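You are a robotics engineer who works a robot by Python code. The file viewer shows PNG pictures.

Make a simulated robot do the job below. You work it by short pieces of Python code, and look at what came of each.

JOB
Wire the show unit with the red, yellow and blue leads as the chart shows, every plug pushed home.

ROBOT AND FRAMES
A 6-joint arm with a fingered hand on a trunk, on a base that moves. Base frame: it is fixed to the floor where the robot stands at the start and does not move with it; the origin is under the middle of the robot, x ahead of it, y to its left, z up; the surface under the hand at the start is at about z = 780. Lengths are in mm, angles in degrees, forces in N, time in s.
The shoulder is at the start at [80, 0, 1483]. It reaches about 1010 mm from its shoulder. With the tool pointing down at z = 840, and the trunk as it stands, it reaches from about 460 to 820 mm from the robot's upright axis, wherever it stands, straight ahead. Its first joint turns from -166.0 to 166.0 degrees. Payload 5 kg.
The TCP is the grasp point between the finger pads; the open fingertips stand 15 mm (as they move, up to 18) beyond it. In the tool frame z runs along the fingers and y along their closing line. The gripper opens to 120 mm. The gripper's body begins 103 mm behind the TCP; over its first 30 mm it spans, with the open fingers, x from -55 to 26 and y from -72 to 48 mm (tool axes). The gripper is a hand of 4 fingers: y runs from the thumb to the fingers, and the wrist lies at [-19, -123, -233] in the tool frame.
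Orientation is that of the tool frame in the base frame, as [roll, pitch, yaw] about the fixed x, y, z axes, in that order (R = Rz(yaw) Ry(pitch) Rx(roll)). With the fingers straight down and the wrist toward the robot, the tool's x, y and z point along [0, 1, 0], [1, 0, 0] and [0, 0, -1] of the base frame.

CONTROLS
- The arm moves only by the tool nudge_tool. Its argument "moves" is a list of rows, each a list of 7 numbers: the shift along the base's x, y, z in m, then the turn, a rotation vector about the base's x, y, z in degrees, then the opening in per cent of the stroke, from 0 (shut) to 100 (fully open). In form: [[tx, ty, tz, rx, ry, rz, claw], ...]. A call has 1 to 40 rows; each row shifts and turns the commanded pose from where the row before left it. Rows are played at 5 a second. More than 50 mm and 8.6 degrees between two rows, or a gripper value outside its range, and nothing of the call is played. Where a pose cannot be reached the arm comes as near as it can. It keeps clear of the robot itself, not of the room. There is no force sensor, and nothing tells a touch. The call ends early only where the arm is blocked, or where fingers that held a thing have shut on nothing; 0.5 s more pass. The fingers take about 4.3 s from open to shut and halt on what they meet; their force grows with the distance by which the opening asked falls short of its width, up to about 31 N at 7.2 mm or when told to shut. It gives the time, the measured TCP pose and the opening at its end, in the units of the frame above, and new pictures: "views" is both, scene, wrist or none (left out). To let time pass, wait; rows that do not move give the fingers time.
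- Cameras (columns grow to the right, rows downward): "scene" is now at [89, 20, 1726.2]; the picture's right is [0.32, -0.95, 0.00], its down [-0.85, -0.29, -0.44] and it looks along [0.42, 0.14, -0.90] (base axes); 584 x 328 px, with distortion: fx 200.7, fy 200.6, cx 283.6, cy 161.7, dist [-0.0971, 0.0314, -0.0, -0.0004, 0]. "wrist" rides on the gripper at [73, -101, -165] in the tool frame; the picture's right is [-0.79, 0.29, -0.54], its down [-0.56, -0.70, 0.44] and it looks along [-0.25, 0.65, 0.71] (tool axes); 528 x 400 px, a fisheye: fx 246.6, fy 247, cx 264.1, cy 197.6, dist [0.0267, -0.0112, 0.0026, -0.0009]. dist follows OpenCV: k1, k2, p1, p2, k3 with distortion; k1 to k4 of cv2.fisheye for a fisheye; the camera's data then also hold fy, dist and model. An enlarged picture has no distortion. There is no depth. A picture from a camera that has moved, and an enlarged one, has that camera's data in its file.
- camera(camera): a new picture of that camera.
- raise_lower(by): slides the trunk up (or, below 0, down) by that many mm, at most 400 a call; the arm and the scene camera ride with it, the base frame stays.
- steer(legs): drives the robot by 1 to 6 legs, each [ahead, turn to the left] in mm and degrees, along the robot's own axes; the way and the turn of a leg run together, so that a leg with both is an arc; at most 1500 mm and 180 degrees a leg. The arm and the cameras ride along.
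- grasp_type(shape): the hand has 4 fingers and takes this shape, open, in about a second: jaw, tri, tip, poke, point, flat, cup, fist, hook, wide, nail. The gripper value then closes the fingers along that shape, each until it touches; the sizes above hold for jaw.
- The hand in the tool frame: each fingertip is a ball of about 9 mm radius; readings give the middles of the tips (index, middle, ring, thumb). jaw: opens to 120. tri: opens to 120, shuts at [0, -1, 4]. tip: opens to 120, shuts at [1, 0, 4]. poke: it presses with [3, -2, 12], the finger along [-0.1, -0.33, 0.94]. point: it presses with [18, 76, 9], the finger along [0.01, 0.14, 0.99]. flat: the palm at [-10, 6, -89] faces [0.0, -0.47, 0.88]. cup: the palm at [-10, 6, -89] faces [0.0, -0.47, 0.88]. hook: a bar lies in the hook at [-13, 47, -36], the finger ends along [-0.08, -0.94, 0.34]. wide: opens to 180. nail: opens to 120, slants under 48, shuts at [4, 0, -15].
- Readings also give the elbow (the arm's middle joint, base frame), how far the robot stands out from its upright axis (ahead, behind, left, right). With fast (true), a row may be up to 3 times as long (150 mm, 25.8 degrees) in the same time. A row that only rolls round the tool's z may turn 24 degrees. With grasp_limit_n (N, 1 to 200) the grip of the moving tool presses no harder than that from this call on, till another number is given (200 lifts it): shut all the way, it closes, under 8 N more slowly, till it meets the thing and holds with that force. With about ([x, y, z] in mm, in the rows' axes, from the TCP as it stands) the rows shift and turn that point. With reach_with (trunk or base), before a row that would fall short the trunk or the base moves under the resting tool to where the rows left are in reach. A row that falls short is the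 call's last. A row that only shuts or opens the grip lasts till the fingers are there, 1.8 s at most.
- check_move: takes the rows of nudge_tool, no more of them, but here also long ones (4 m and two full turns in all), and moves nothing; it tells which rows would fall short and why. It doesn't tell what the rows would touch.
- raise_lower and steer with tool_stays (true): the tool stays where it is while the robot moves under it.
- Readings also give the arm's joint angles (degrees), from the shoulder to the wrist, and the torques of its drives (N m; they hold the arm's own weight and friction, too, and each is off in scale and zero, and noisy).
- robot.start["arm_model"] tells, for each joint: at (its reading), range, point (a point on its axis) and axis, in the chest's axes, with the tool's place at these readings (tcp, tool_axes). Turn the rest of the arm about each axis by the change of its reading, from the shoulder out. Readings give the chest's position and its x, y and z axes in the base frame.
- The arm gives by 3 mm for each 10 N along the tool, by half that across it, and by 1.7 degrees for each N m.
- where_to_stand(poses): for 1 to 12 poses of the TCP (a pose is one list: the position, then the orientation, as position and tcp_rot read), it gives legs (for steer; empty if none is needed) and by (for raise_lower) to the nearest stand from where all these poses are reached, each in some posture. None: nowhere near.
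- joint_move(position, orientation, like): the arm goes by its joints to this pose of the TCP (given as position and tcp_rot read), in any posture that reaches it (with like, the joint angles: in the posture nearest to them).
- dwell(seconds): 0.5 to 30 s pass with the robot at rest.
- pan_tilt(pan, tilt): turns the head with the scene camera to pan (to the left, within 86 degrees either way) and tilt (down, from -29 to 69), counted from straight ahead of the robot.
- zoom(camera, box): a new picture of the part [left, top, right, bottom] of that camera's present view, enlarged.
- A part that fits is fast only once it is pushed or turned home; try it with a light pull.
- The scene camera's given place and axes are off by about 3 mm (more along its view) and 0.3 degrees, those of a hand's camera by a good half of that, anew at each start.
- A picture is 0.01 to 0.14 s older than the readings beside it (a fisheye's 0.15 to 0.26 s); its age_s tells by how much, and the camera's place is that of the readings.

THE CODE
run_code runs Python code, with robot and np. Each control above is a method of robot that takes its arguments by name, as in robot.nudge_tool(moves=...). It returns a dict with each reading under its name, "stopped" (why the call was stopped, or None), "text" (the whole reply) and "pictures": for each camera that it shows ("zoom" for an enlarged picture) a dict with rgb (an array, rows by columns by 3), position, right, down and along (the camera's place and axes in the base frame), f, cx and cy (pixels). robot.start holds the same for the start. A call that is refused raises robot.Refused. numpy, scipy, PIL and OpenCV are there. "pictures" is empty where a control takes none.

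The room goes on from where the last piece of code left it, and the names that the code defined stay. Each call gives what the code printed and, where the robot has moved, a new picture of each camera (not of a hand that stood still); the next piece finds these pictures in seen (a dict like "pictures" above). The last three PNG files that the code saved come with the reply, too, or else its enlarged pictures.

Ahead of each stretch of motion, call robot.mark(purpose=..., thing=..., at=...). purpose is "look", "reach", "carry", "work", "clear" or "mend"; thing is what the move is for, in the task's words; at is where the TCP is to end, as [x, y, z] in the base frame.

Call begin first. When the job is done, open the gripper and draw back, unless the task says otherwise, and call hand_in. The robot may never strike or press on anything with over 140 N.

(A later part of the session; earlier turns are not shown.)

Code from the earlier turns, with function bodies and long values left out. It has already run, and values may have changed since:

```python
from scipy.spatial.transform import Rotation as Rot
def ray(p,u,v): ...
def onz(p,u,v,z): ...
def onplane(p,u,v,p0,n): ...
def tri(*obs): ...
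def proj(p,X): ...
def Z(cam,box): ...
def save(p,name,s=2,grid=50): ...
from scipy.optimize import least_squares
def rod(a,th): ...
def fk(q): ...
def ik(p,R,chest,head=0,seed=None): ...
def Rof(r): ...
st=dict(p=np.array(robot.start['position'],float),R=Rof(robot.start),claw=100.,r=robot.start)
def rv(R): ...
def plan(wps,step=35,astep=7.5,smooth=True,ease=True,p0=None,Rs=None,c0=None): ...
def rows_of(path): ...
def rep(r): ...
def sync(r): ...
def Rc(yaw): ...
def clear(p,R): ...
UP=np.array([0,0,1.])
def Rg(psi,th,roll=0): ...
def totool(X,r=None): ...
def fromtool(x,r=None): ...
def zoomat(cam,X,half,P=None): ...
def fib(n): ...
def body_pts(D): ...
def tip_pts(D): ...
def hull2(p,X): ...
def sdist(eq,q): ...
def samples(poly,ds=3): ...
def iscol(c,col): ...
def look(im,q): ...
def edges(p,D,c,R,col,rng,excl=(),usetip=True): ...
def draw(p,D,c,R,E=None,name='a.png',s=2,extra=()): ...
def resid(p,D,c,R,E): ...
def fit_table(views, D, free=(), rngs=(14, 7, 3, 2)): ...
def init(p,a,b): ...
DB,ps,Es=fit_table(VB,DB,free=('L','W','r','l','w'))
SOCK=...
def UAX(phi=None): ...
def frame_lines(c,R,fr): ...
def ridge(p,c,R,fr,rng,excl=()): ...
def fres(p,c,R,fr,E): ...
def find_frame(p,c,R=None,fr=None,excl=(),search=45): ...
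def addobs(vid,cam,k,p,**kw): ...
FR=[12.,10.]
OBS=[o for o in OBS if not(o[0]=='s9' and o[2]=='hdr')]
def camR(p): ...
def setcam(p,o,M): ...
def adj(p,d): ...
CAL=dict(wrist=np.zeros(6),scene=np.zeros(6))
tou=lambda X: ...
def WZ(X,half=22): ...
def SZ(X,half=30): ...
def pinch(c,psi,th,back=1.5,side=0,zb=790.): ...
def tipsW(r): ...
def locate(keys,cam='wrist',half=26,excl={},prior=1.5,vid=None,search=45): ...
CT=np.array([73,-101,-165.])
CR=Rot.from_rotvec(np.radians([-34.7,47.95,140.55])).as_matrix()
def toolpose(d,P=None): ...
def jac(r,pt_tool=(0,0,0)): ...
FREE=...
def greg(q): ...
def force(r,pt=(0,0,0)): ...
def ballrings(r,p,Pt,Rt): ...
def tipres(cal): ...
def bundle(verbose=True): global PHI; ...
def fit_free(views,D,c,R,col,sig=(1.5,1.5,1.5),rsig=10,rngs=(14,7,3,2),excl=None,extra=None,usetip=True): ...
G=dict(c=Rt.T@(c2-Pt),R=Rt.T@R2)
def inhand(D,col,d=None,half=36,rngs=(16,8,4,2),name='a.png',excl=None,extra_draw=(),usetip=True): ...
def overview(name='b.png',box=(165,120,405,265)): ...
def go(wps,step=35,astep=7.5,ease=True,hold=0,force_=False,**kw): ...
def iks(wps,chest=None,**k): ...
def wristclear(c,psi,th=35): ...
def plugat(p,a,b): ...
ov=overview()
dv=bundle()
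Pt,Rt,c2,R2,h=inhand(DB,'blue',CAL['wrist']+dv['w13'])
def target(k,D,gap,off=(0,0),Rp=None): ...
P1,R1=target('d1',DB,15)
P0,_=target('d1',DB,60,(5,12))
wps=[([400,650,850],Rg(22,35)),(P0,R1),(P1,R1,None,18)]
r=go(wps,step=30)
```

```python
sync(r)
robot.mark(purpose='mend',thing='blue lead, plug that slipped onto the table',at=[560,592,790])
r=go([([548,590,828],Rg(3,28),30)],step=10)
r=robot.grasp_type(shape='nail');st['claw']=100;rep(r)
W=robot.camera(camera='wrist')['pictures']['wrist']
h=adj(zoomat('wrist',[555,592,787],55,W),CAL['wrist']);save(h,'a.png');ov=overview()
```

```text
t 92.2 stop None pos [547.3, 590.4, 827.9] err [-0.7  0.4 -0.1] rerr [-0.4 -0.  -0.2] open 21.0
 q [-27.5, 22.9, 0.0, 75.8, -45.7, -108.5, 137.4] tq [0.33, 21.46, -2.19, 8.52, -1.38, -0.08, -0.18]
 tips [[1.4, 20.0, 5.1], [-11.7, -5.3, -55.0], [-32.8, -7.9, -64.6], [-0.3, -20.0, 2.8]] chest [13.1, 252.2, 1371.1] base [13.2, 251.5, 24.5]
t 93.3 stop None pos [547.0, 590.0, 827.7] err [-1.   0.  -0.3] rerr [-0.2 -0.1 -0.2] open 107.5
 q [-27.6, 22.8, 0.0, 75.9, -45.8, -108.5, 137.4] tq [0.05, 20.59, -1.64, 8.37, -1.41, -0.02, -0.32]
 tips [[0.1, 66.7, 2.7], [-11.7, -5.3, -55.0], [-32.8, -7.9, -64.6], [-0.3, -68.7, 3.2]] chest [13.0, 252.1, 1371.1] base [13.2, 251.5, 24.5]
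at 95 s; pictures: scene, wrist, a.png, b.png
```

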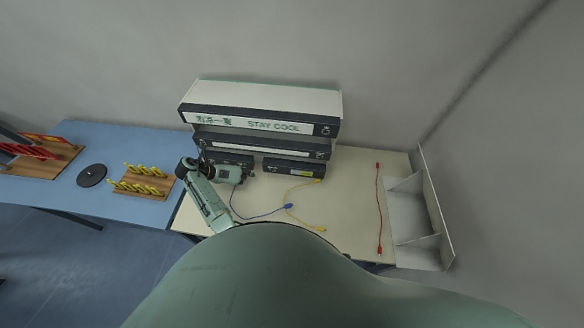

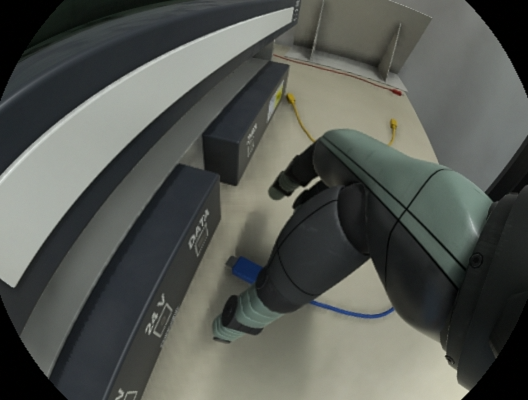

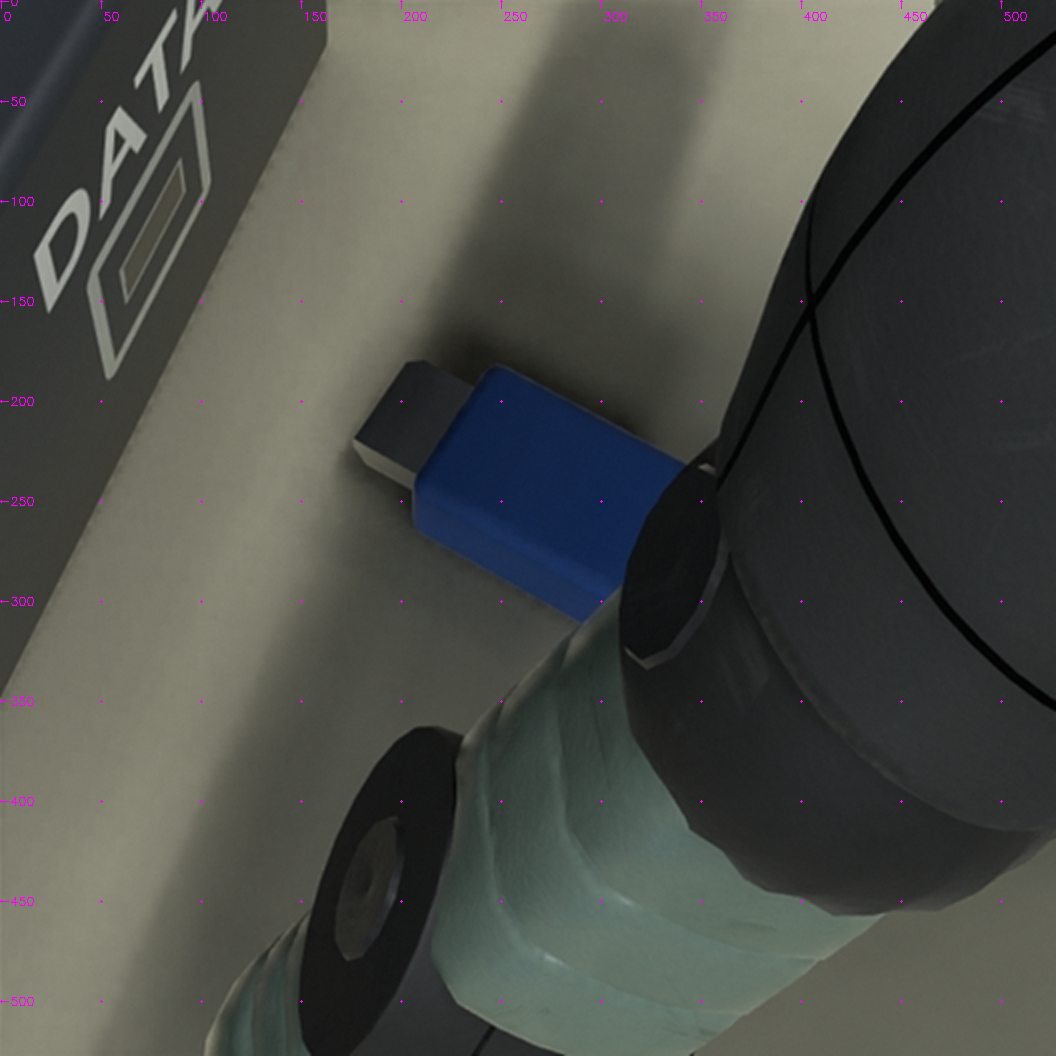

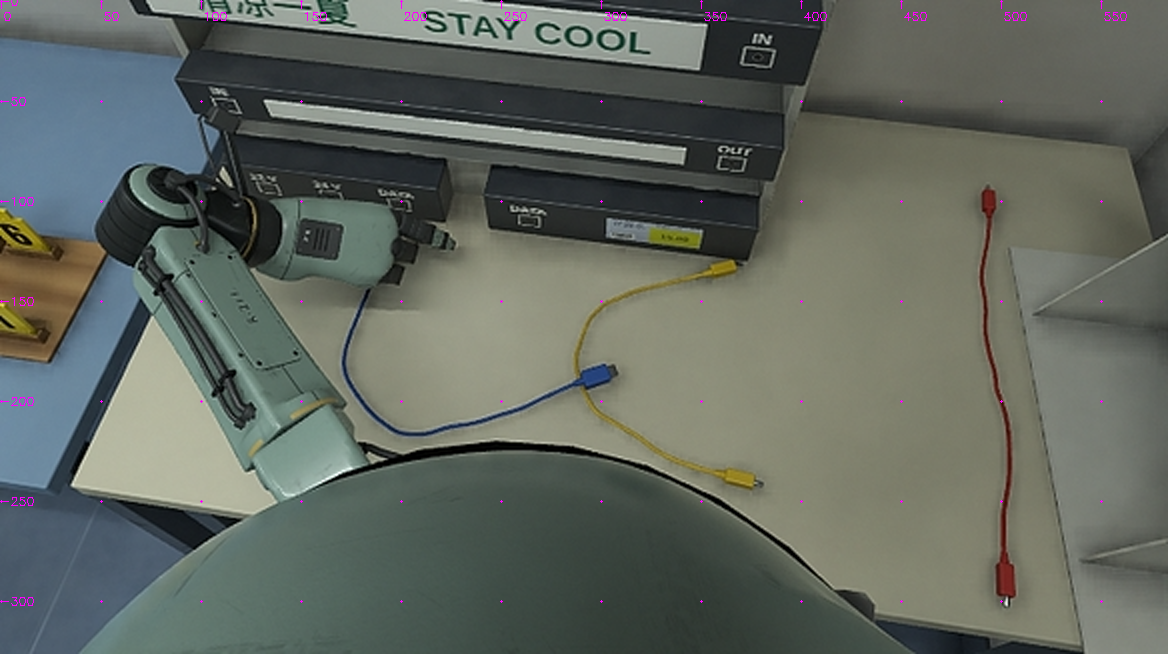

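```python
FREE.append((r['joint angles'],r['joint torques']))
for k in ('d1','v24','d2'): addobs('w14','wrist',k,zoomat('wrist',SOCK[k],26,W))
for k in ('hdr','out','d2'): addobs('s14','scene',k,zoomat('scene',SOCK[k],26),search=25)
dv=bundle();dd=CAL['wrist']+dv['w14']
ZT=SOCK['d1'][2]-30.3
h=adj(zoomat('wrist',[562,592,787],35,W),dd);x,y,psi=init(adj(zoomat('wrist',[555,592,787],55,W),dd),(278,247),(192,205))
_,ps,Es=fit_table([[h,'blue',x,y,psi]],DB);draw(h,DB,*ps[0],Es[0],'c.png');cP=ps[0][0];psiP=np.degrees(np.arctan2(ps[0][1][1,0],ps[0][1][0,0]))
Pt,Rt=toolpose(dd,W);print(Pt-st['p']);st['p']=Pt
Rn=Rg(psiP,30);NB=np.array([3.,0,-10])
Ph=np.r_[cP[:2],ZT+38]-Rn@NB
r=go([(Ph,Rn,23)],step=5,hold=8)
W=robot.camera(camera='wrist')['pictures']['wrist']
hw=adj(Z('wrist',[215,180,325,310]),CAL['wrist']);save(hw,'a.png');hs=SZ(Ph+[0,0,30],22);save(hs,'b.png')
```

```text
w14 wrist d1 [598.8 596.3 817.5] [11.68, 9.64] [51, 24, 49, 23] 0.06
w14 wrist v24 [593.2 674.4 817.1] [11.71, 9.67] [73, 16, 67, 16] 0.05
w14 wrist d2 [609.2 450.5 818.1] [11.64, 9.63] [23, 25, 23, 25] 0.05
s14 scene hdr [ 624.1  243.  1104.1] [11.95, 9.98] [19, 11, 18, 11] 0.06
s14 scene out [624.1 242.8 956.6] [11.96, 9.96] [16, 8, 16, 8] 0.05
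s14 scene d2 [609.4 447.6 807.1] [12.0, 9.99] [13, 6, 13, 6] 0.04
phi 4.13 rms 0.34
  hdr [ 624.   239.5 1108.4] [   0.  -355.8  296. ]
  out [624.  239.3 960.5] [   0.  -356.   148.1]
  lbin [587.1 749.5 960.5] [  0.  155.5 148.1]
  v24 [592.5 674.5 812.4] [-0.  80.3 -0. ]
  v12 [587.1 749.5 812.4] [  0.  155.6  -0. ]
  d1 [598.3 594.4 812.4] [0. 0. 0.]
  d2 [609.2 444.2 812.5] [   0.  -150.5    0.1]
{'wrist': [2.03, 1.53, -0.2, -0.06, 0.06, -0.09], 'scene': [1.15, -1.43, -5.42, 0.03, 0.1, 0.2]}
{'s14': [-0.69, -1.0, 0.17, -0.05, 0.07, 0.06], 's9': [0.85, 0.8, -0.37, 0.06, -0.04, -0.01], 'w1': [1.32, 0.46, -0.97, -0.06, -0.06, 0.14], 'w10': [-1.08, -0.39, -0.6, -0.12, -0.0, 0.07], 'w11': [0.86, -0.16, 0.58, 0.11, -0.03, -0.5], 'w12': [0.73, 1.25, 0.27, 0.06, -0.12, 0.14], 'w13': [0.03, 0.64, -0.08, 0.0, -0.03, -0.02], 'w14': [-0.74, -0.85, -0.38, -0.05, 0.09, -0.01], 'w6': [-6.05, 1.79, -1.11, 0.1, 0.39, 0.21], 'w9': [-0.31, -0.29, 0.31, -0.02, -0.01, 0.04]}
med res 0.22 220 [[550.4, 595.4, -7.5]]
[-1.7 -0.9  0.4]
t 105.7 stop None pos [553.9, 595.8, 810.8] err [1.1 0.7 0.9] rerr [ 0.   0.2 -0.1] open 27.5
 q [-27.3, 29.2, 0.0, 61.9, -43.4, -109.4, 151.5] tq [0.49, 22.58, -2.18, 8.15, -1.34, -0.39, -0.32]
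 tips [[1.9, 23.7, -13.1], [-11.8, -3.8, -56.2], [-32.8, -7.9, -64.6], [3.3, -23.8, -16.0]] chest [13.0, 252.1, 1371.1] base [13.2, 251.5, 24.5]
at 106 s; pictures: scene, wrist, c.png, a.png, b.png
```

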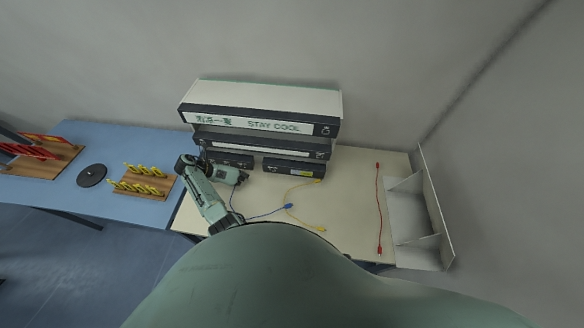

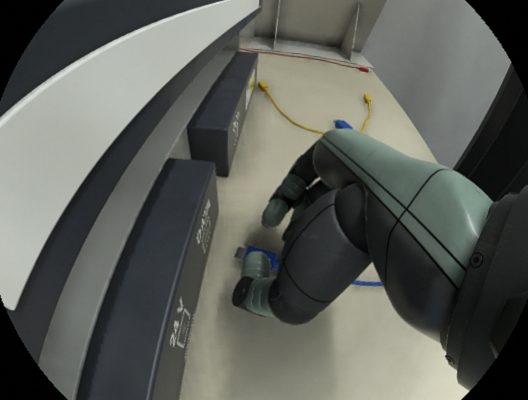

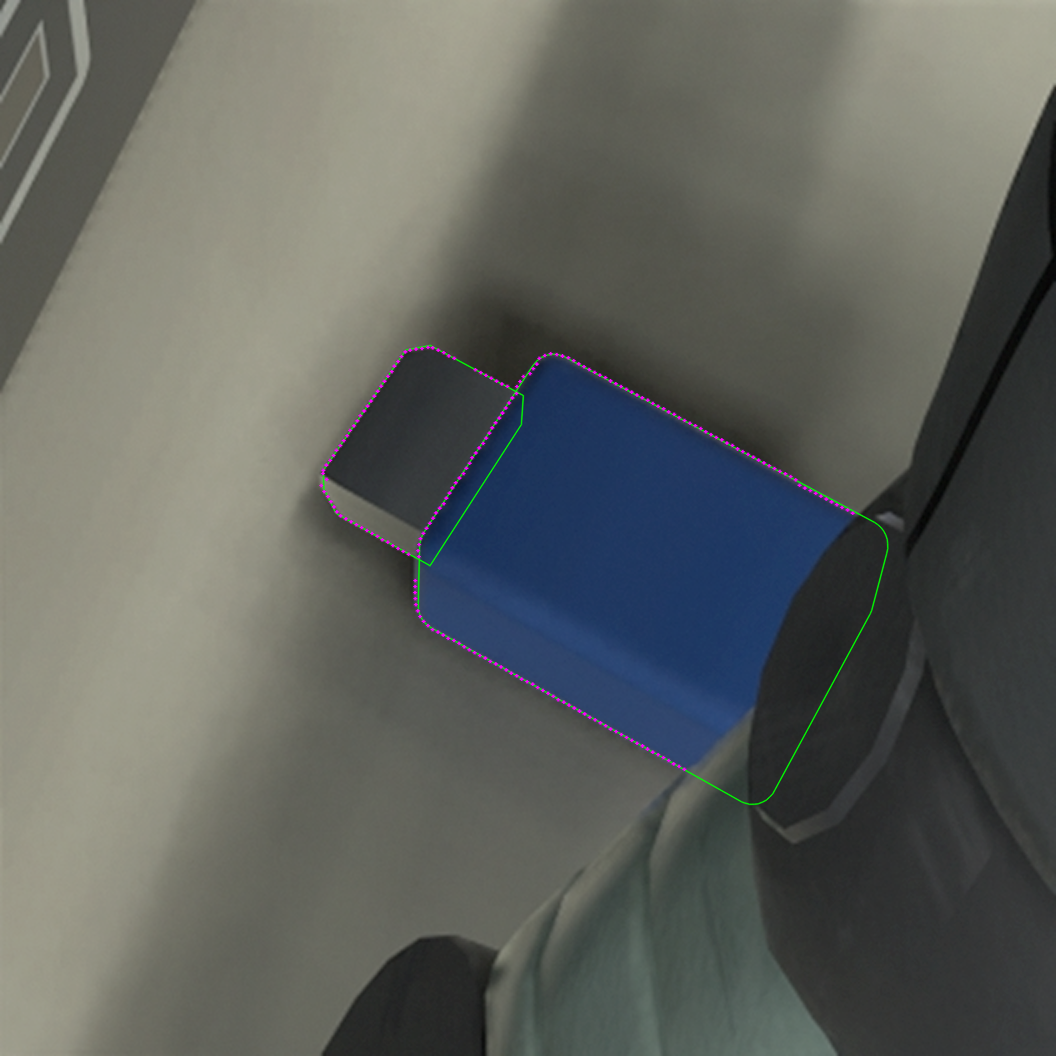

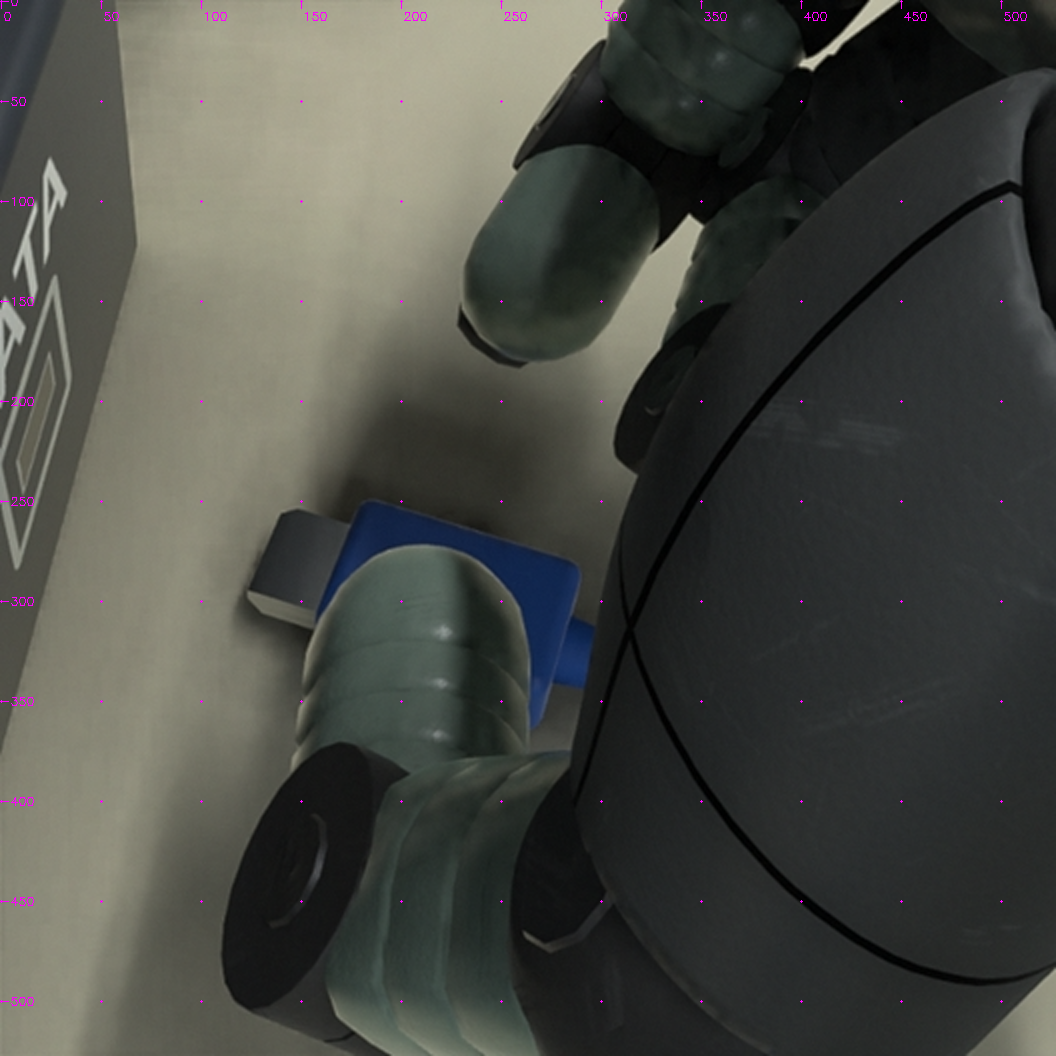

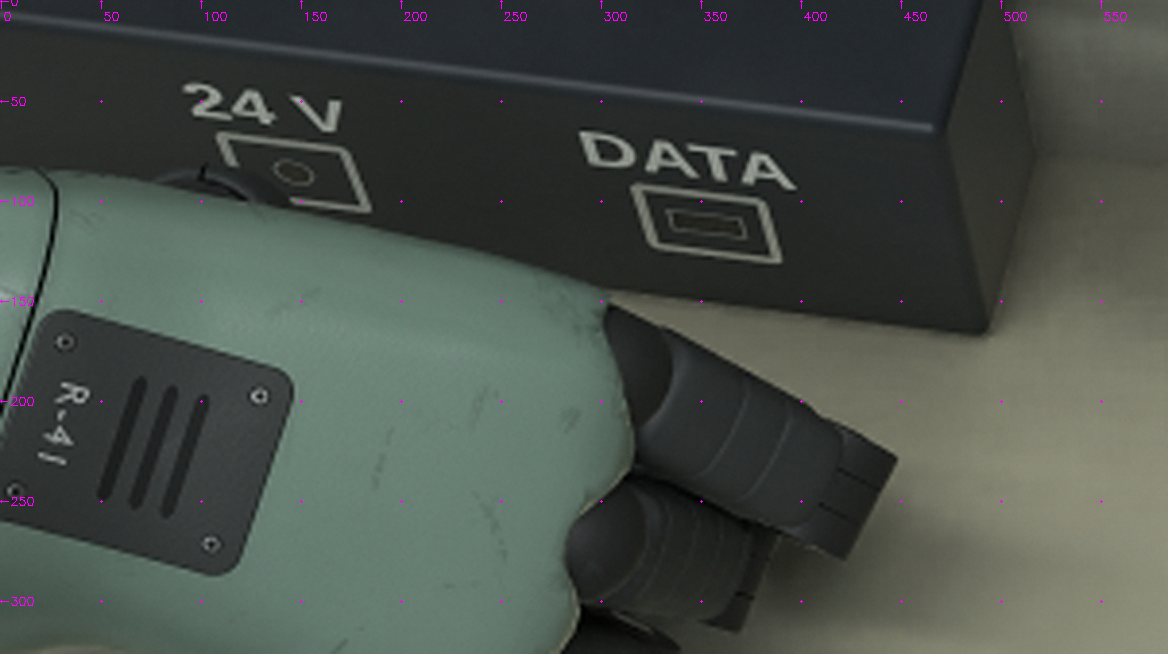

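```python
FREE.append((r['joint angles'],r['joint torques']))
def tl(p): return adj(setcam(p,CT,CR),CAL['wrist'])
ht=tl(hw)
for n,uv,xs in [('ball',(272,139),(1.5,2.5,3.5)),('nail',(243,174),(0,1,2,3)),('DIPdisc',(277,52),(14,15.5,17)),('thumb ball',(208,326),(3,4,5)),('thumb IP disc',(146,434),(14,16,18)),('mDIP',(333,188),(-2,0))]:
    print(n,[onplane(ht,*uv,[x,0,0],[1,0,0]) for x in xs])
dd=locate(['d1','v24','d2']);Pt,Rt=toolpose(dd,W);print(Pt-st['p'])
h=adj(zoomat('wrist',cP,30,W),dd);_,ps,Es=fit_table([[h,'blue',cP[0],cP[1],psiP]],DB);draw(h,DB,*ps[0],Es[0],'a.png',extra=ballrings(r,h,Pt,Rt));
```

```text
ball [array([ 1.5, 28.1, -9.6]), array([  2.5,  26.2, -11.9]), array([  3.5,  24.3, -14.1])]
nail [array([ 0. , 24.5,  2.9]), array([ 1. , 22.7,  0.5]), array([ 2. , 20.9, -1.9]), array([ 3. , 19.1, -4.2])]
DIPdisc [array([ 14. ,  37.2, -24.4]), array([ 15.5,  33.5, -28.2]), array([ 17. ,  29.8, -31.9])]
thumb ball [array([  3. , -22.8, -14.2]), array([  4. , -23.9, -16.4]), array([  5. , -25.1, -18.6])]
thumb IP disc [array([ 14. , -52.2, -30.3]), array([ 16. , -54. , -35.1]), array([ 18. , -55.7, -39.9])]
mDIP [array([ -2. ,   4. , -36.9]), array([  0. ,   1.1, -40.5])]
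locate wrist dp [-0.7 -0.  -0.2] dr [0.15, 0.08, 0.11] rms 0.21 [[52, 27, 50, 26], [79, 15, 72, 14], [22, 27, 23, 27]]
[0.4 0.3 0.5]
med res 0.29 238 [[550.5, 595.5, -7.9]]
at 106 s; pictures: a.png
```

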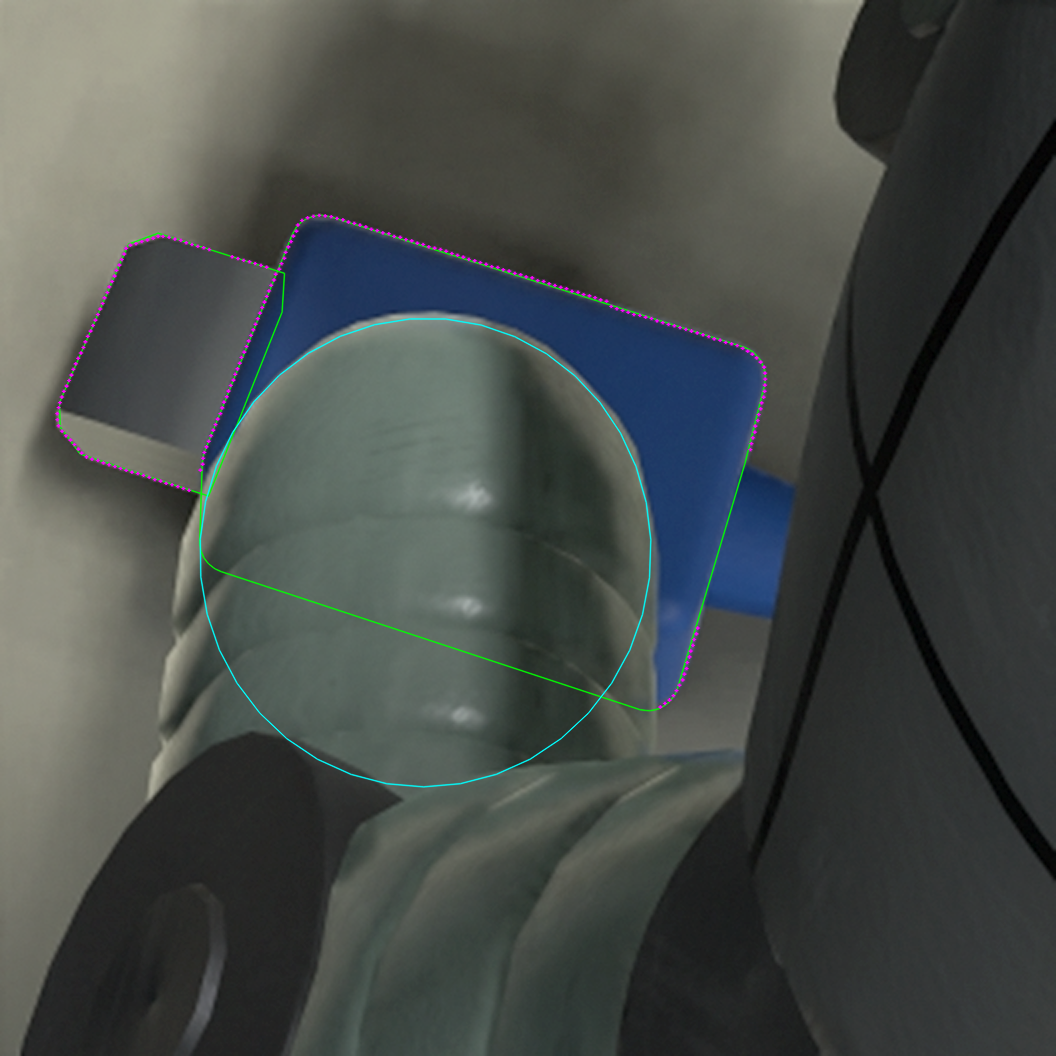

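```python
cP=ps[0][0];psiP=-7.7;st['p']=Pt.copy()
NB=np.array([3.3,0,-14.8]);Rn=Rg(psiP,30)
Pn=np.r_[cP[:2],0]+rod(UP,psiP)@[-1.5,0,0]-Rn@NB;Pn[2]=ZT-2
r=go([(Pn+[0,0,12],Rn),(Pn,Rn,None,6)],step=10)
W=robot.camera(camera='wrist')['pictures']['wrist']
print(force(r,(2,0,-2)))
dd=locate(['d1','v24','d2']);Pt,Rt=toolpose(dd,W);print(Pt-st['p'],Pt[2]-ZT,[Pt+Rt@np.array(r['fingertips'][i])-[0,0,ZT] for i in (0,3)])
h=adj(zoomat('wrist',cP,42,W),dd);_,ps,Es=fit_table([[h,'blue',cP[0],cP[1],psiP]],DB);draw(h,DB,*ps[0],Es[0],'a.png',extra=ballrings(r,h,Pt,Rt));
```

```text
t 107.4 stop None pos [553.8, 596.7, 780.2] err [0.3 1.6 0.1] rerr [0.  0.2 0.1] open 27.7
 q [-27.4, 30.1, 0.0, 55.2, -42.1, -105.1, 155.7] tq [0.61, 23.5, -2.17, 7.99, -1.25, -0.42, -0.29]
 tips [[2.8, 23.0, -13.7], [-11.8, -3.8, -56.2], [-32.8, -7.9, -64.6], [3.3, -23.8, -16.0]] chest [13.0, 252.0, 1371.1] base [13.2, 251.5, 24.5]
(array([-0.2, -0.2,  0.3]), array([3.2]), [0.22, 0.71, -0.36, 0.11, 0.06, 0.03], np.float64(0.74))
locate wrist dp [-0.6 -1.3  1. ] dr [-0.03, -0.04, -0.04] rms 0.27 [[54, 34, 52, 33], [97, 23, 87, 21], [21, 32, 22, 32]]
[-0.3  0.4  0.2] -1.7949000167432132 [array([545.8, 573.4,  11.5]), array([551.5, 619.9,  13.7])]
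med res 0.25 244 [[550.5, 595.5, -7.5]]
at 107 s; pictures: scene, wrist, a.png
```

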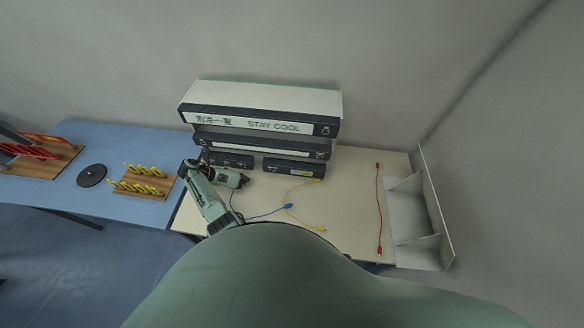

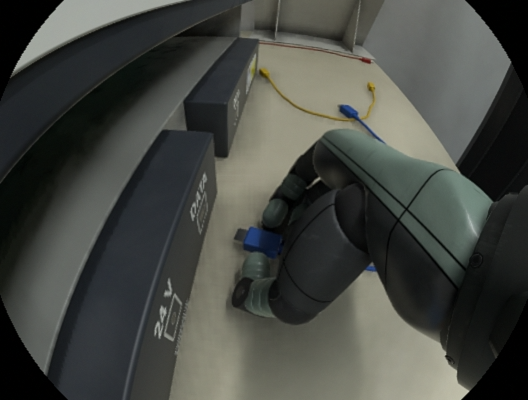

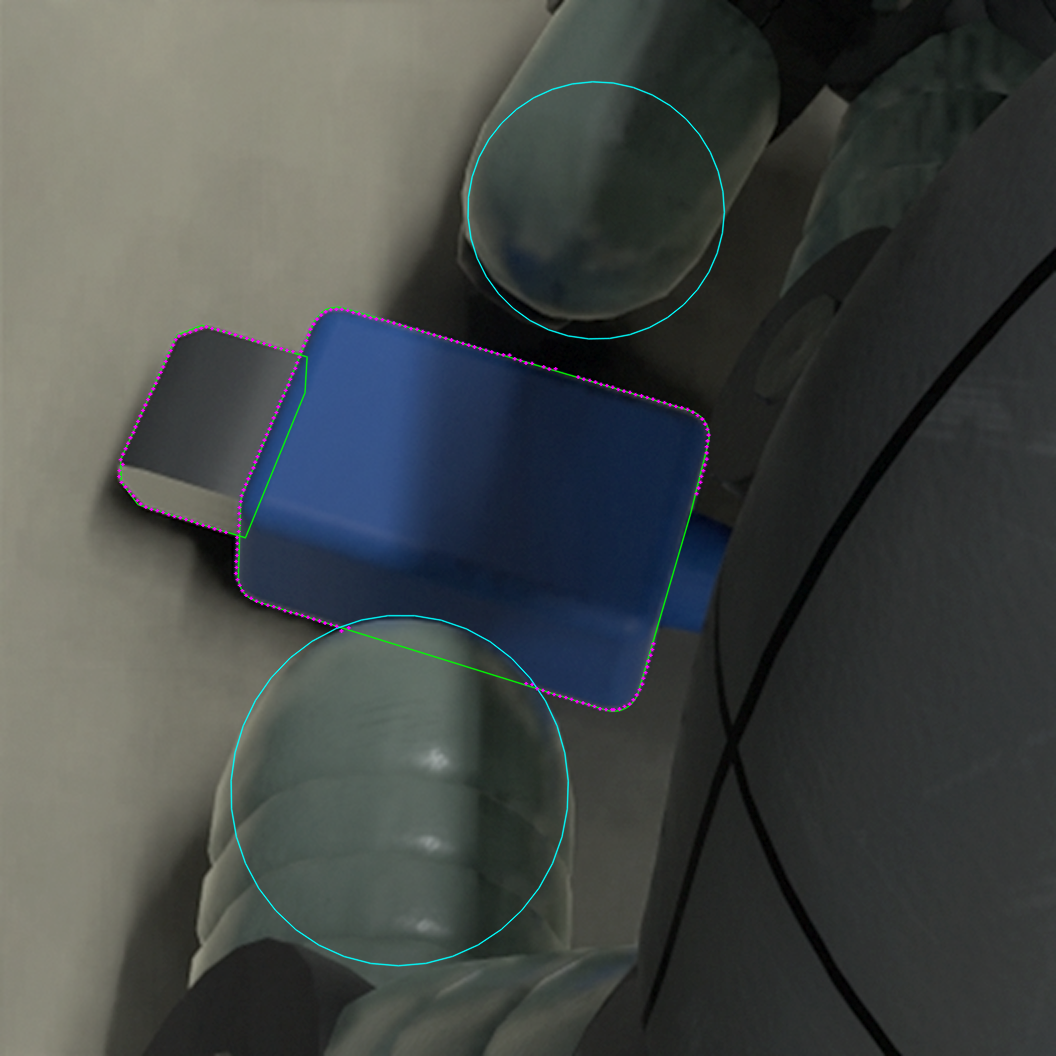

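```python
FREE.append((r['joint angles'],r['joint torques']))
Rn2=Rg(psiP,30,-2.5);Pn2=Pn+Rn@NB-Rn2@NB+[0,-.5,-4]
r=go([(Pn2,Rn2)],step=3)
W=robot.camera(camera='wrist')['pictures']['wrist']
for pt in [(2,22,-3),(2,0,-3),(2,-22,-3)]: print(force(r,pt))
dd=locate(['d1','v24','d2']);Pt,Rt=toolpose(dd,W);print(Pt-st['p'],rv(Rt@st['R'].T),Pt[2]-ZT,[Pt+Rt@np.array(r['fingertips'][i])-[0,0,ZT] for i in (0,3)])
h=adj(zoomat('wrist',cP,42,W),dd);_,ps,Es=fit_table([[h,'blue',cP[0],cP[1],psiP]],DB);draw(h,DB,*ps[0],Es[0],'a.png',extra=ballrings(r,h,Pt,Rt));
```

```text
t 108.0 stop None pos [553.3, 596.9, 776.5] err [-0.1  2.9  0.4] rerr [-0.  -0.2  0.1] open 27.8
 q [-27.8, 31.7, 0.0, 50.7, -43.4, -104.9, 156.8] tq [0.96, 21.87, -1.44, 7.97, -0.98, -0.41, -0.37]
 tips [[2.8, 23.0, -13.7], [-11.8, -3.8, -56.2], [-32.8, -7.9, -64.6], [2.8, -24.7, -17.2]] chest [12.8, 252.2, 1371.1] base [13.2, 251.5, 24.5]
(array([-0.4,  0.4,  2.4]), array([1.7]), [0.55, -1.39, -0.21, 0.39, 0.15, -0.06], np.float64(0.74))
(array([-0.5,  0.2,  2.4]), array([1.9]), [0.55, -1.39, -0.21, 0.39, 0.15, -0.06], np.float64(0.74))
(array([-0.6,  0.1,  2.5]), array([2.4]), [0.55, -1.39, -0.21, 0.39, 0.15, -0.06], np.float64(0.74))
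locate wrist dp [-0.2 -0.1  0.1] dr [0.12, -0.09, -0.06] rms 0.43 [[52, 36, 51, 36], [98, 27, 89, 24], [20, 32, 20, 33]]
[0.  0.9 0.4] [ 0.  -0.2 -0.1] -5.590394365470047 [array([546. , 573.3,   8.6]), array([550.8, 620.9,   9.6])]
med res 0.24 247 [[550.5, 595.6, -7.6]]
at 108 s; pictures: scene, wrist, a.png
```

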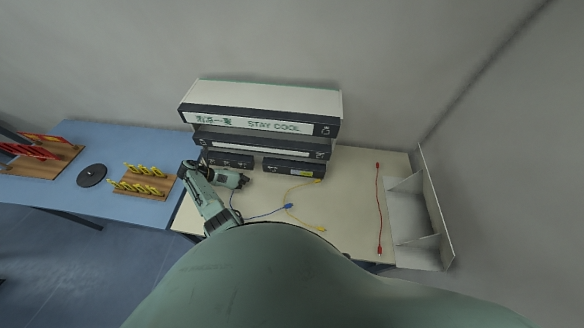

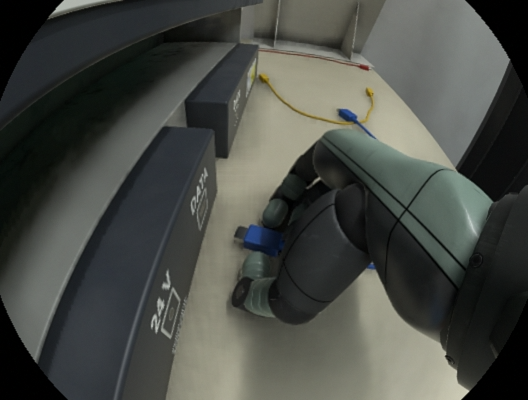

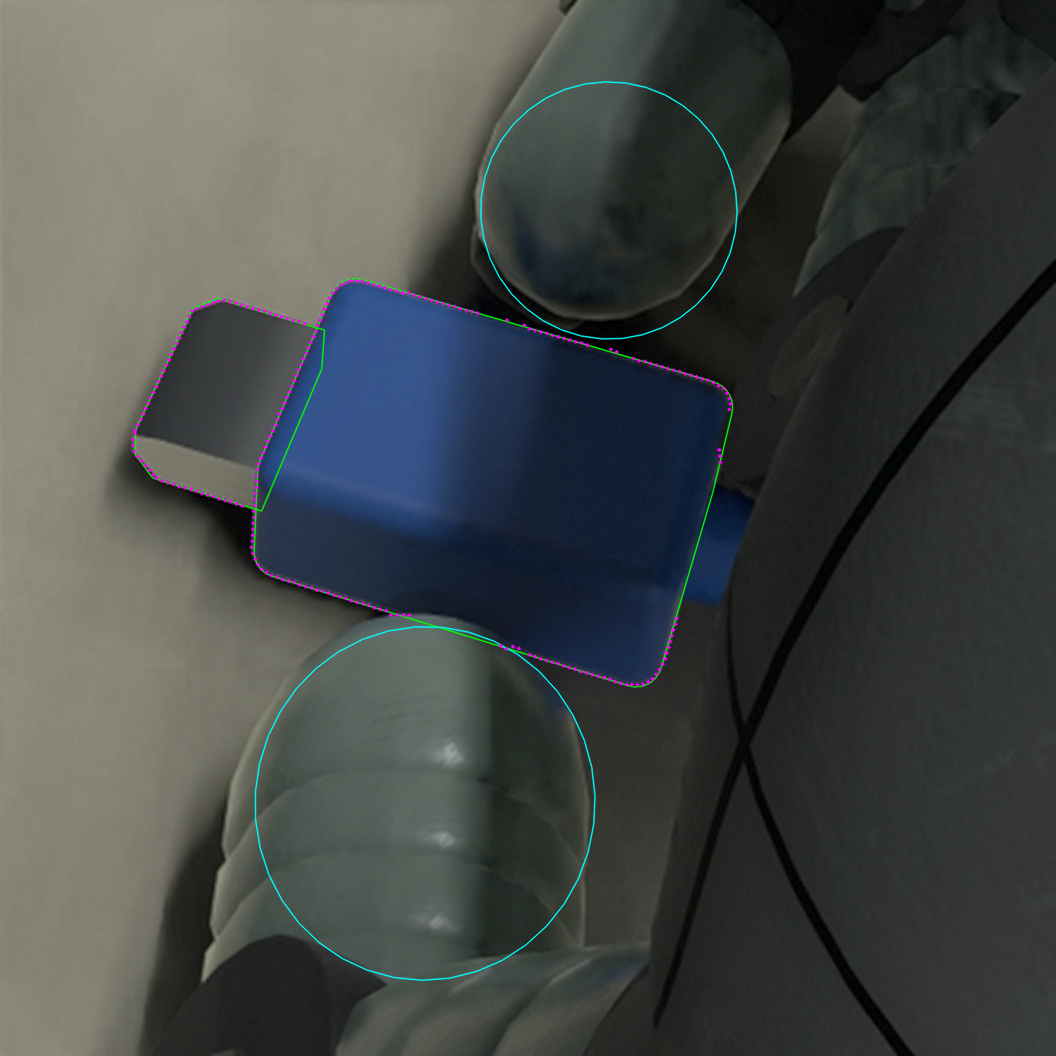

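```python
def snap(keys,X,half=36,kh=26):
    # take all pictures quickly, compute later
    W=robot.camera(camera='wrist')['pictures']['wrist']
    return dict(W=W,plug=zoomat('wrist',X,half,W),ks={k:zoomat('wrist',SOCK[k],kh,W) for k in keys})
def loc(S,excl={},prior=1.5,search=30,vid=None):
    ob=[]
    for k,p in S['ks'].items():
        c,fr,E,m=find_frame(adj(p,CAL['wrist']),SOCK[k],excl=excl.get(k,()),search=search);ob.append((k,p,E))
        if vid: OBS.append((vid,'wrist',k,p,E))
    R=UAX()
    f=lambda d:np.concatenate([fres(adj(p,CAL['wrist']+d),SOCK[k],R,FR,E)/.25 for k,p,E in ob]+[d/np.array([1,1,1,.15,.15,.15])/prior])
    s=least_squares(f,np.zeros(6),loss='soft_l1',f_scale=2);M=camR(S['W'])
    print('loc dp',M@s.x[:3],'dr',np.round(M@s.x[3:],2).tolist(),'rms',np.sqrt(np.mean(s.fun**2)).round(2),[[len(e) for e in o[2]] for o in ob])
    S['d']=CAL['wrist']+s.x;S['Pt'],S['Rt']=toolpose(S['d'],S['W']);return S['d']
r=robot.nudge_tool(moves=[[0,-.0005,-.001,0,0,0,0],[0,0,0,0,0,0,0]],grasp_limit_n=6);st['claw']=0;st['p']=st['p']+[0,-.5,-1];rep(r)
S=snap(['d1','v24','d2'],cP,40)
print(force(r,(2,0,-3)));dd=loc(S);Pt,Rt=S['Pt'],S['Rt'];print(Pt-st['p'],rv(Rt@st['R'].T),Pt[2]-ZT,[Pt+Rt@np.array(r['fingertips'][i])-[0,0,ZT] for i in (0,3)])
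h=adj(S['plug'],dd)
c2,R2,Es=fit_free([h],DB,cP,rod(UP,psiP),'blue',sig=(3,3,1),rngs=(22,12,6,3,2))
draw(h,DB,c2,R2,Es[0],'a.png',extra=ballrings(r,h,Pt,Rt));print(c2[2]-ZT)
```

```text
t 109.0 stop None pos [553.5, 595.1, 776.6] err [0.1 1.6 1.5] rerr [ 0.1 -0.1  0.2] open 14.8
 q [-27.7, 31.6, 0.0, 50.9, -43.3, -104.8, 156.7] tq [0.33, 21.7, -1.29, 7.78, -0.89, -0.42, -0.47]
 tips [[4.2, 15.4, -13.8], [-11.8, -3.8, -56.2], [-32.8, -7.9, -64.6], [3.9, -19.1, -17.1]] chest [12.8, 251.9, 1371.1] base [13.2, 251.5, 24.5]
(array([ 0.2, -0.3,  2.6]), array([2.6]), [-0.08, -1.53, -0.41, 0.48, 0.13, -0.16], np.float64(0.74))
loc dp [ 0.7 -0.8 -0.5] dr [0.07, -0.03, -0.04] rms 0.58 [[53, 36, 51, 36], [100, 27, 90, 24], [20, 32, 21, 33]]
[-0.1  0.6  0.7] [ 0.  -0.1 -0.1] -6.2484472377881275 [array([548. , 579.9,   8.4]), array([550.9, 614.4,   9.7])]
fit c [551.1 597.5 788.3] rpy [-0.9  0.6 -8.9] med 0.26 [[152, 73]]
6.204546360868676
at 109 s; pictures: scene, wrist, a.png
```

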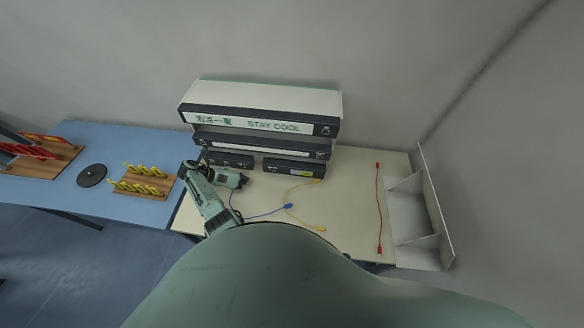

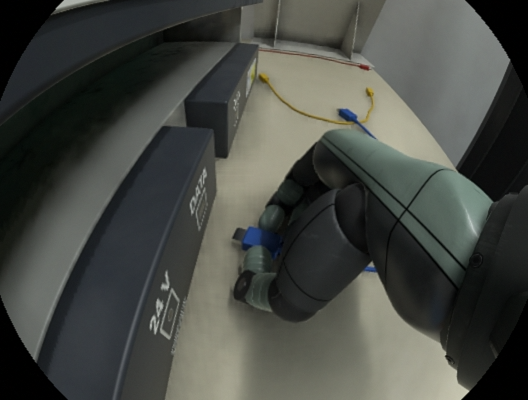

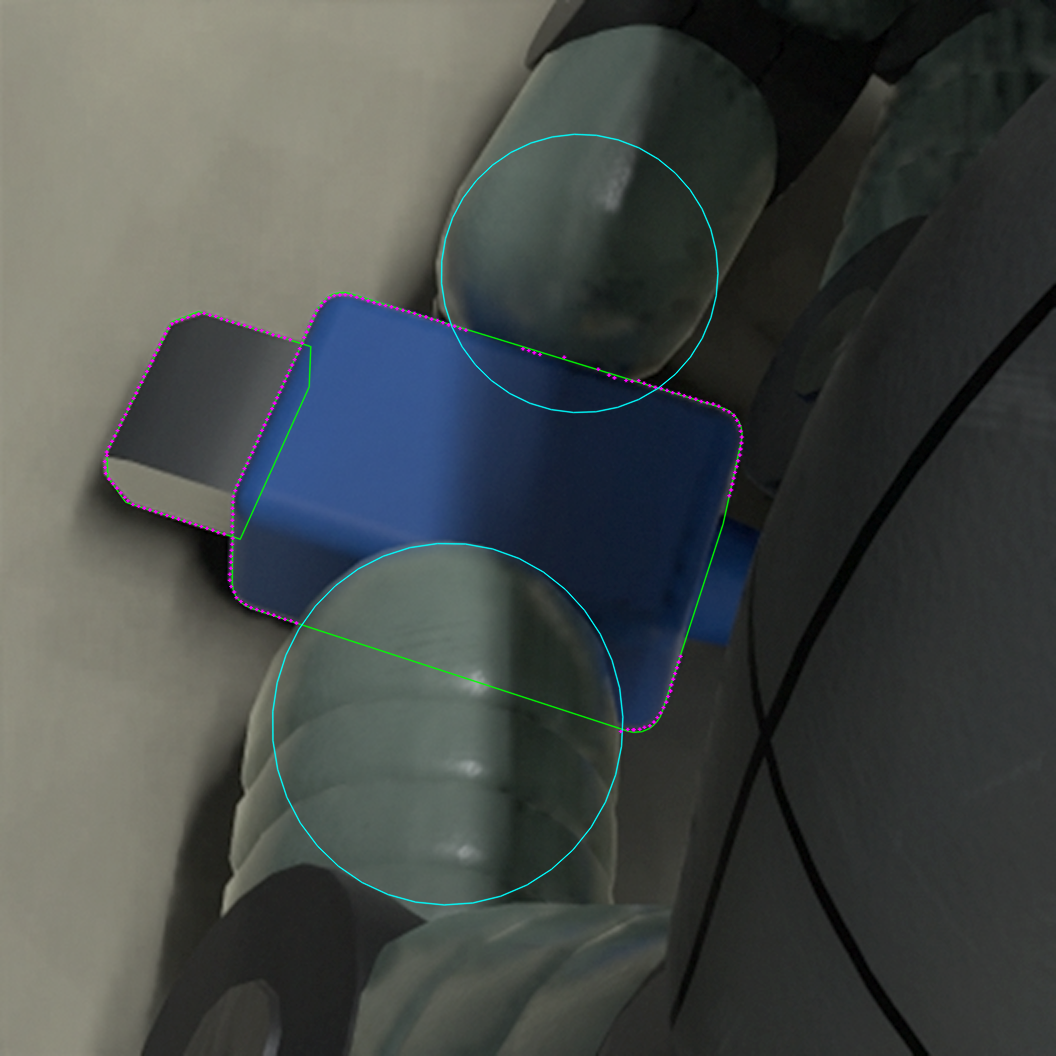

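```python
G=dict(c=Rt.T@(c2-Pt),R=Rt.T@R2,up=2.5);print(G['c'])
def fitS(S,D,col,rngs=(16,8,4,2),name='a.png',excl=None,k=None,usetip=True,sig=(1.5,1.5,1.)):
    Pt,Rt=S['Pt'],S['Rt'];h=adj(S['plug'],S['d']);c=Pt+Rt@G['c'];R=Rt@G['R']
    c2,R2,Es=fit_free([h],D,c,R,col,sig=sig,rngs=rngs,excl=excl,usetip=usetip)
    Gc=Rt.T@(c2-Pt);GR=Rt.T@R2
    print(' in tool',Gc,'change',G['R'].T@(Gc-G['c']),rv(G['R'].T@GR),'| tool-cmd',UAX().T@(Pt-st['p']),rv(Rt@st['R'].T))
    G.update(c=Gc,R=GR);S['c'],S['R']=c2,R2;ex=[]
    if k:
        U=UAX();S['tip']=U.T@(c2+R2@[D['L']/2+D['l'],0,0]-SOCK[k]);S['ang']=rv(U.T@R2)
        print(' TIP (in,left,up)',np.round(S['tip'],2).tolist(),'face',np.round(U.T@(c2+R2@[D['L']/2,0,0]-SOCK[k]),2).tolist(),'roll,pitch,yaw',S['ang'])
        f=frame_lines(SOCK[k],U,FR);ex=[np.vstack([f,f[:1]])]
    draw(h,D,c2,R2,Es[0],name,extra=ex)
P1,R1=target('d1',DB,8)
robot.mark(purpose='carry',thing='blue lead, first plug, to the driver DATA socket',at=P1.tolist())
r=go([(st['p']+[0,0,12],Rn2,None,6),((st['p']+P1)/2+[0,0,11],R1),(P1,R1)],step=8,grasp_limit_n=20)
S=snap(['d1','v24','d2'],SOCK['d1']-UAX()[:,0]*20,42)
FREE.append((r['joint angles'],r['joint torques']))
loc(S);fitS(S,DB,'blue',k='d1');print(force(r))
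```

```text
[  4.   -2.5 -12.2]
t 110.9 stop None pos [572.0, 589.5, 799.3] err [ 1.5 -0.  -0.6] rerr [ 0.1 -0.3 -0.3] open 11.6
 q [-26.5, 23.8, 0.0, 68.0, -47.6, -100.7, 140.8] tq [-0.19, 20.97, -1.37, 8.87, -1.62, -0.16, -0.27]
 tips [[4.3, 13.9, -13.9], [-10.9, -2.2, -69.3], [-33.4, -4.5, -78.1], [3.3, -17.9, -17.5]] chest [12.9, 251.8, 1371.1] base [13.2, 251.5, 24.5]
loc dp [-0.5  0.3 -0.1] dr [-0.12, 0.19, -0.01] rms 0.31 [[53, 29, 52, 28], [88, 20, 80, 19], [22, 28, 23, 29]]
fit c [567.4 591.  810.2] rpy [24.5 -3.2  7.9] med 0.46 [[106, 57]]
 in tool [  3.4  -1.4 -11. ] change [ 0.1 -1.1 -1.3] [24.7 -2.5  4.9] | tool-cmd [-0.2 -0.  -0.9] [-0.2  0.2 -0.4]
 TIP (in,left,up) [-8.2, 0.42, -0.91] face [-17.26, -0.17, -1.42] roll,pitch,yaw [24.6 -2.4  4.4]
(array([ 0.7, -0. , -0.8]), array([1.4]), [-0.56, -0.07, 0.06, -0.08, -0.09, 0.04], np.float64(0.74))
at 111 s; pictures: scene, wrist, a.png
```

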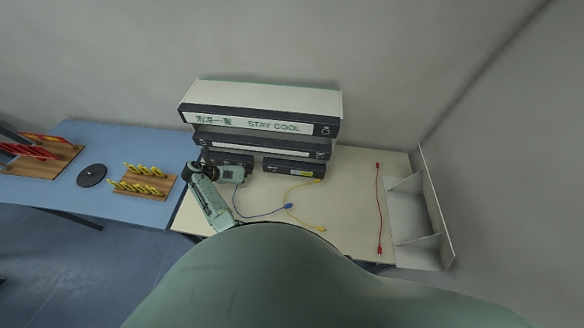

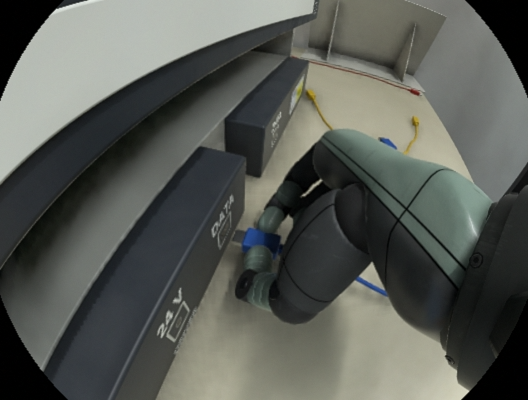

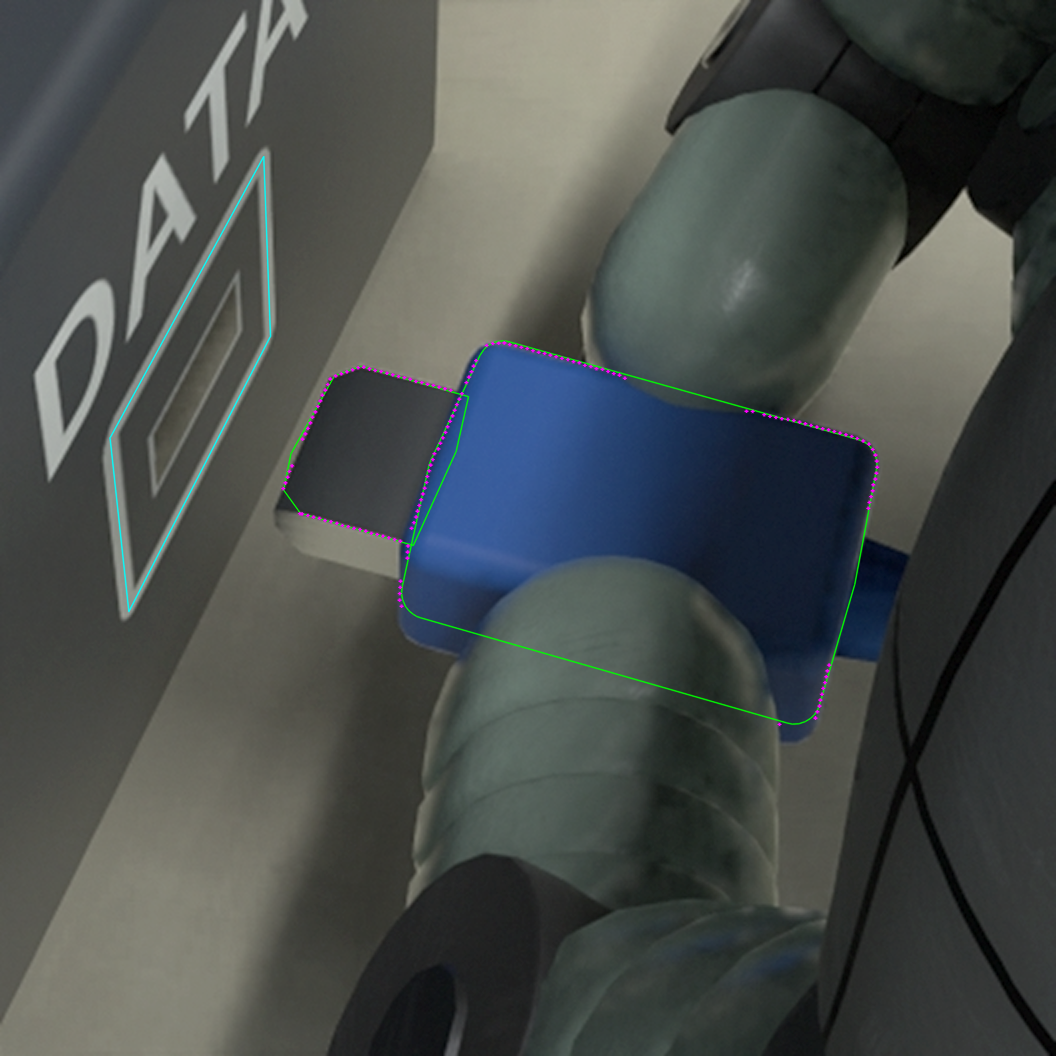

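```python
def fit_free(views,D,c,R,col,sig=(1.5,1.5,1.5),rsig=6,rngs=(14,7,3,2),excl=None,extra=None,usetip=True):
    x=np.zeros(6);excl=excl or [()]*len(views)
    un=lambda x:(c+R@x[:3],R@Rot.from_rotvec(np.radians(x[3:])).as_matrix())
    for it,rng in enumerate(list(rngs)+[2.5]):
        Es=[edges(p,D,*un(x),col,rng,e,usetip and it>=len(rngs)-1) for p,e in zip(views,excl)]
        def f(x):
            o=[resid(p,D,*un(x),E) for p,E in zip(views,Es)]
            pr=np.r_[x[:3]/np.array(sig),x[3:]/rsig]
            if extra: pr=np.r_[pr,extra(*un(x))]
            return np.concatenate(o+[np.tile(pr/5,50)])
        s=least_squares(f,x+1e-3,loss='soft_l1' if it<2 else 'cauchy',f_scale=.6,max_nfev=30);x=s.x
    c2,R2=un(x);print('fit c',c2,'rpy',Rot.from_matrix(R2).as_euler('xyz',degrees=True),'med',np.median(np.abs(s.fun[:sum(len(e) for E in Es for e in E)])).round(2),[[len(e) for e in E] for E in Es])
    return c2,R2,Es
G=dict(c=Rt.T@(c2-Pt),R=Rt.T@R2,up=2.5)
fitS(S,DB,'blue',k='d1',rngs=(16,8,4,4))
S2=snap([],SOCK['d1']-UAX()[:,0]*20,42);S2['d']=CAL['wrist'];S2['Pt'],S2['Rt']=toolpose(S2['d'],S2['W']);fitS(S2,DB,'blue',name='b.png',rngs=(8,4,4))
print([G['R'].T@(np.array(r['fingertips'][i])-G['c']) for i in (0,3)])
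```

```text
fit c [567.3 592.2 810.2] rpy [-1.4 -1.5  7.7] med 0.25 [[140, 69]]
 in tool [  3.4  -2.6 -11.1] change [ 0.   0.1 -1.3] [-1.2 -1.8  4. ] | tool-cmd [-0.2 -0.  -0.9] [-0.2  0.2 -0.4]
 TIP (in,left,up) [-8.22, 1.54, -1.58] face [-17.3, 0.97, -1.82] roll,pitch,yaw [-1.3 -1.6  3.6]
fit c [568.4 592.2 810.1] rpy [-1.3 -1.9  7.9] med 0.26 [[138, 69]]
 in tool [  3.3  -2.5 -11. ] change [ 0.  -0.1 -0.1] [ 0.  -0.1  0.1] | tool-cmd [ 0.9 -0.  -0.9] [-0.  -0.  -0.4]
[array([ -1.4, -16.4,   3.2]), array([-2.3, 15.6,  5.6])]
at 111 s; pictures: a.png, b.png
```

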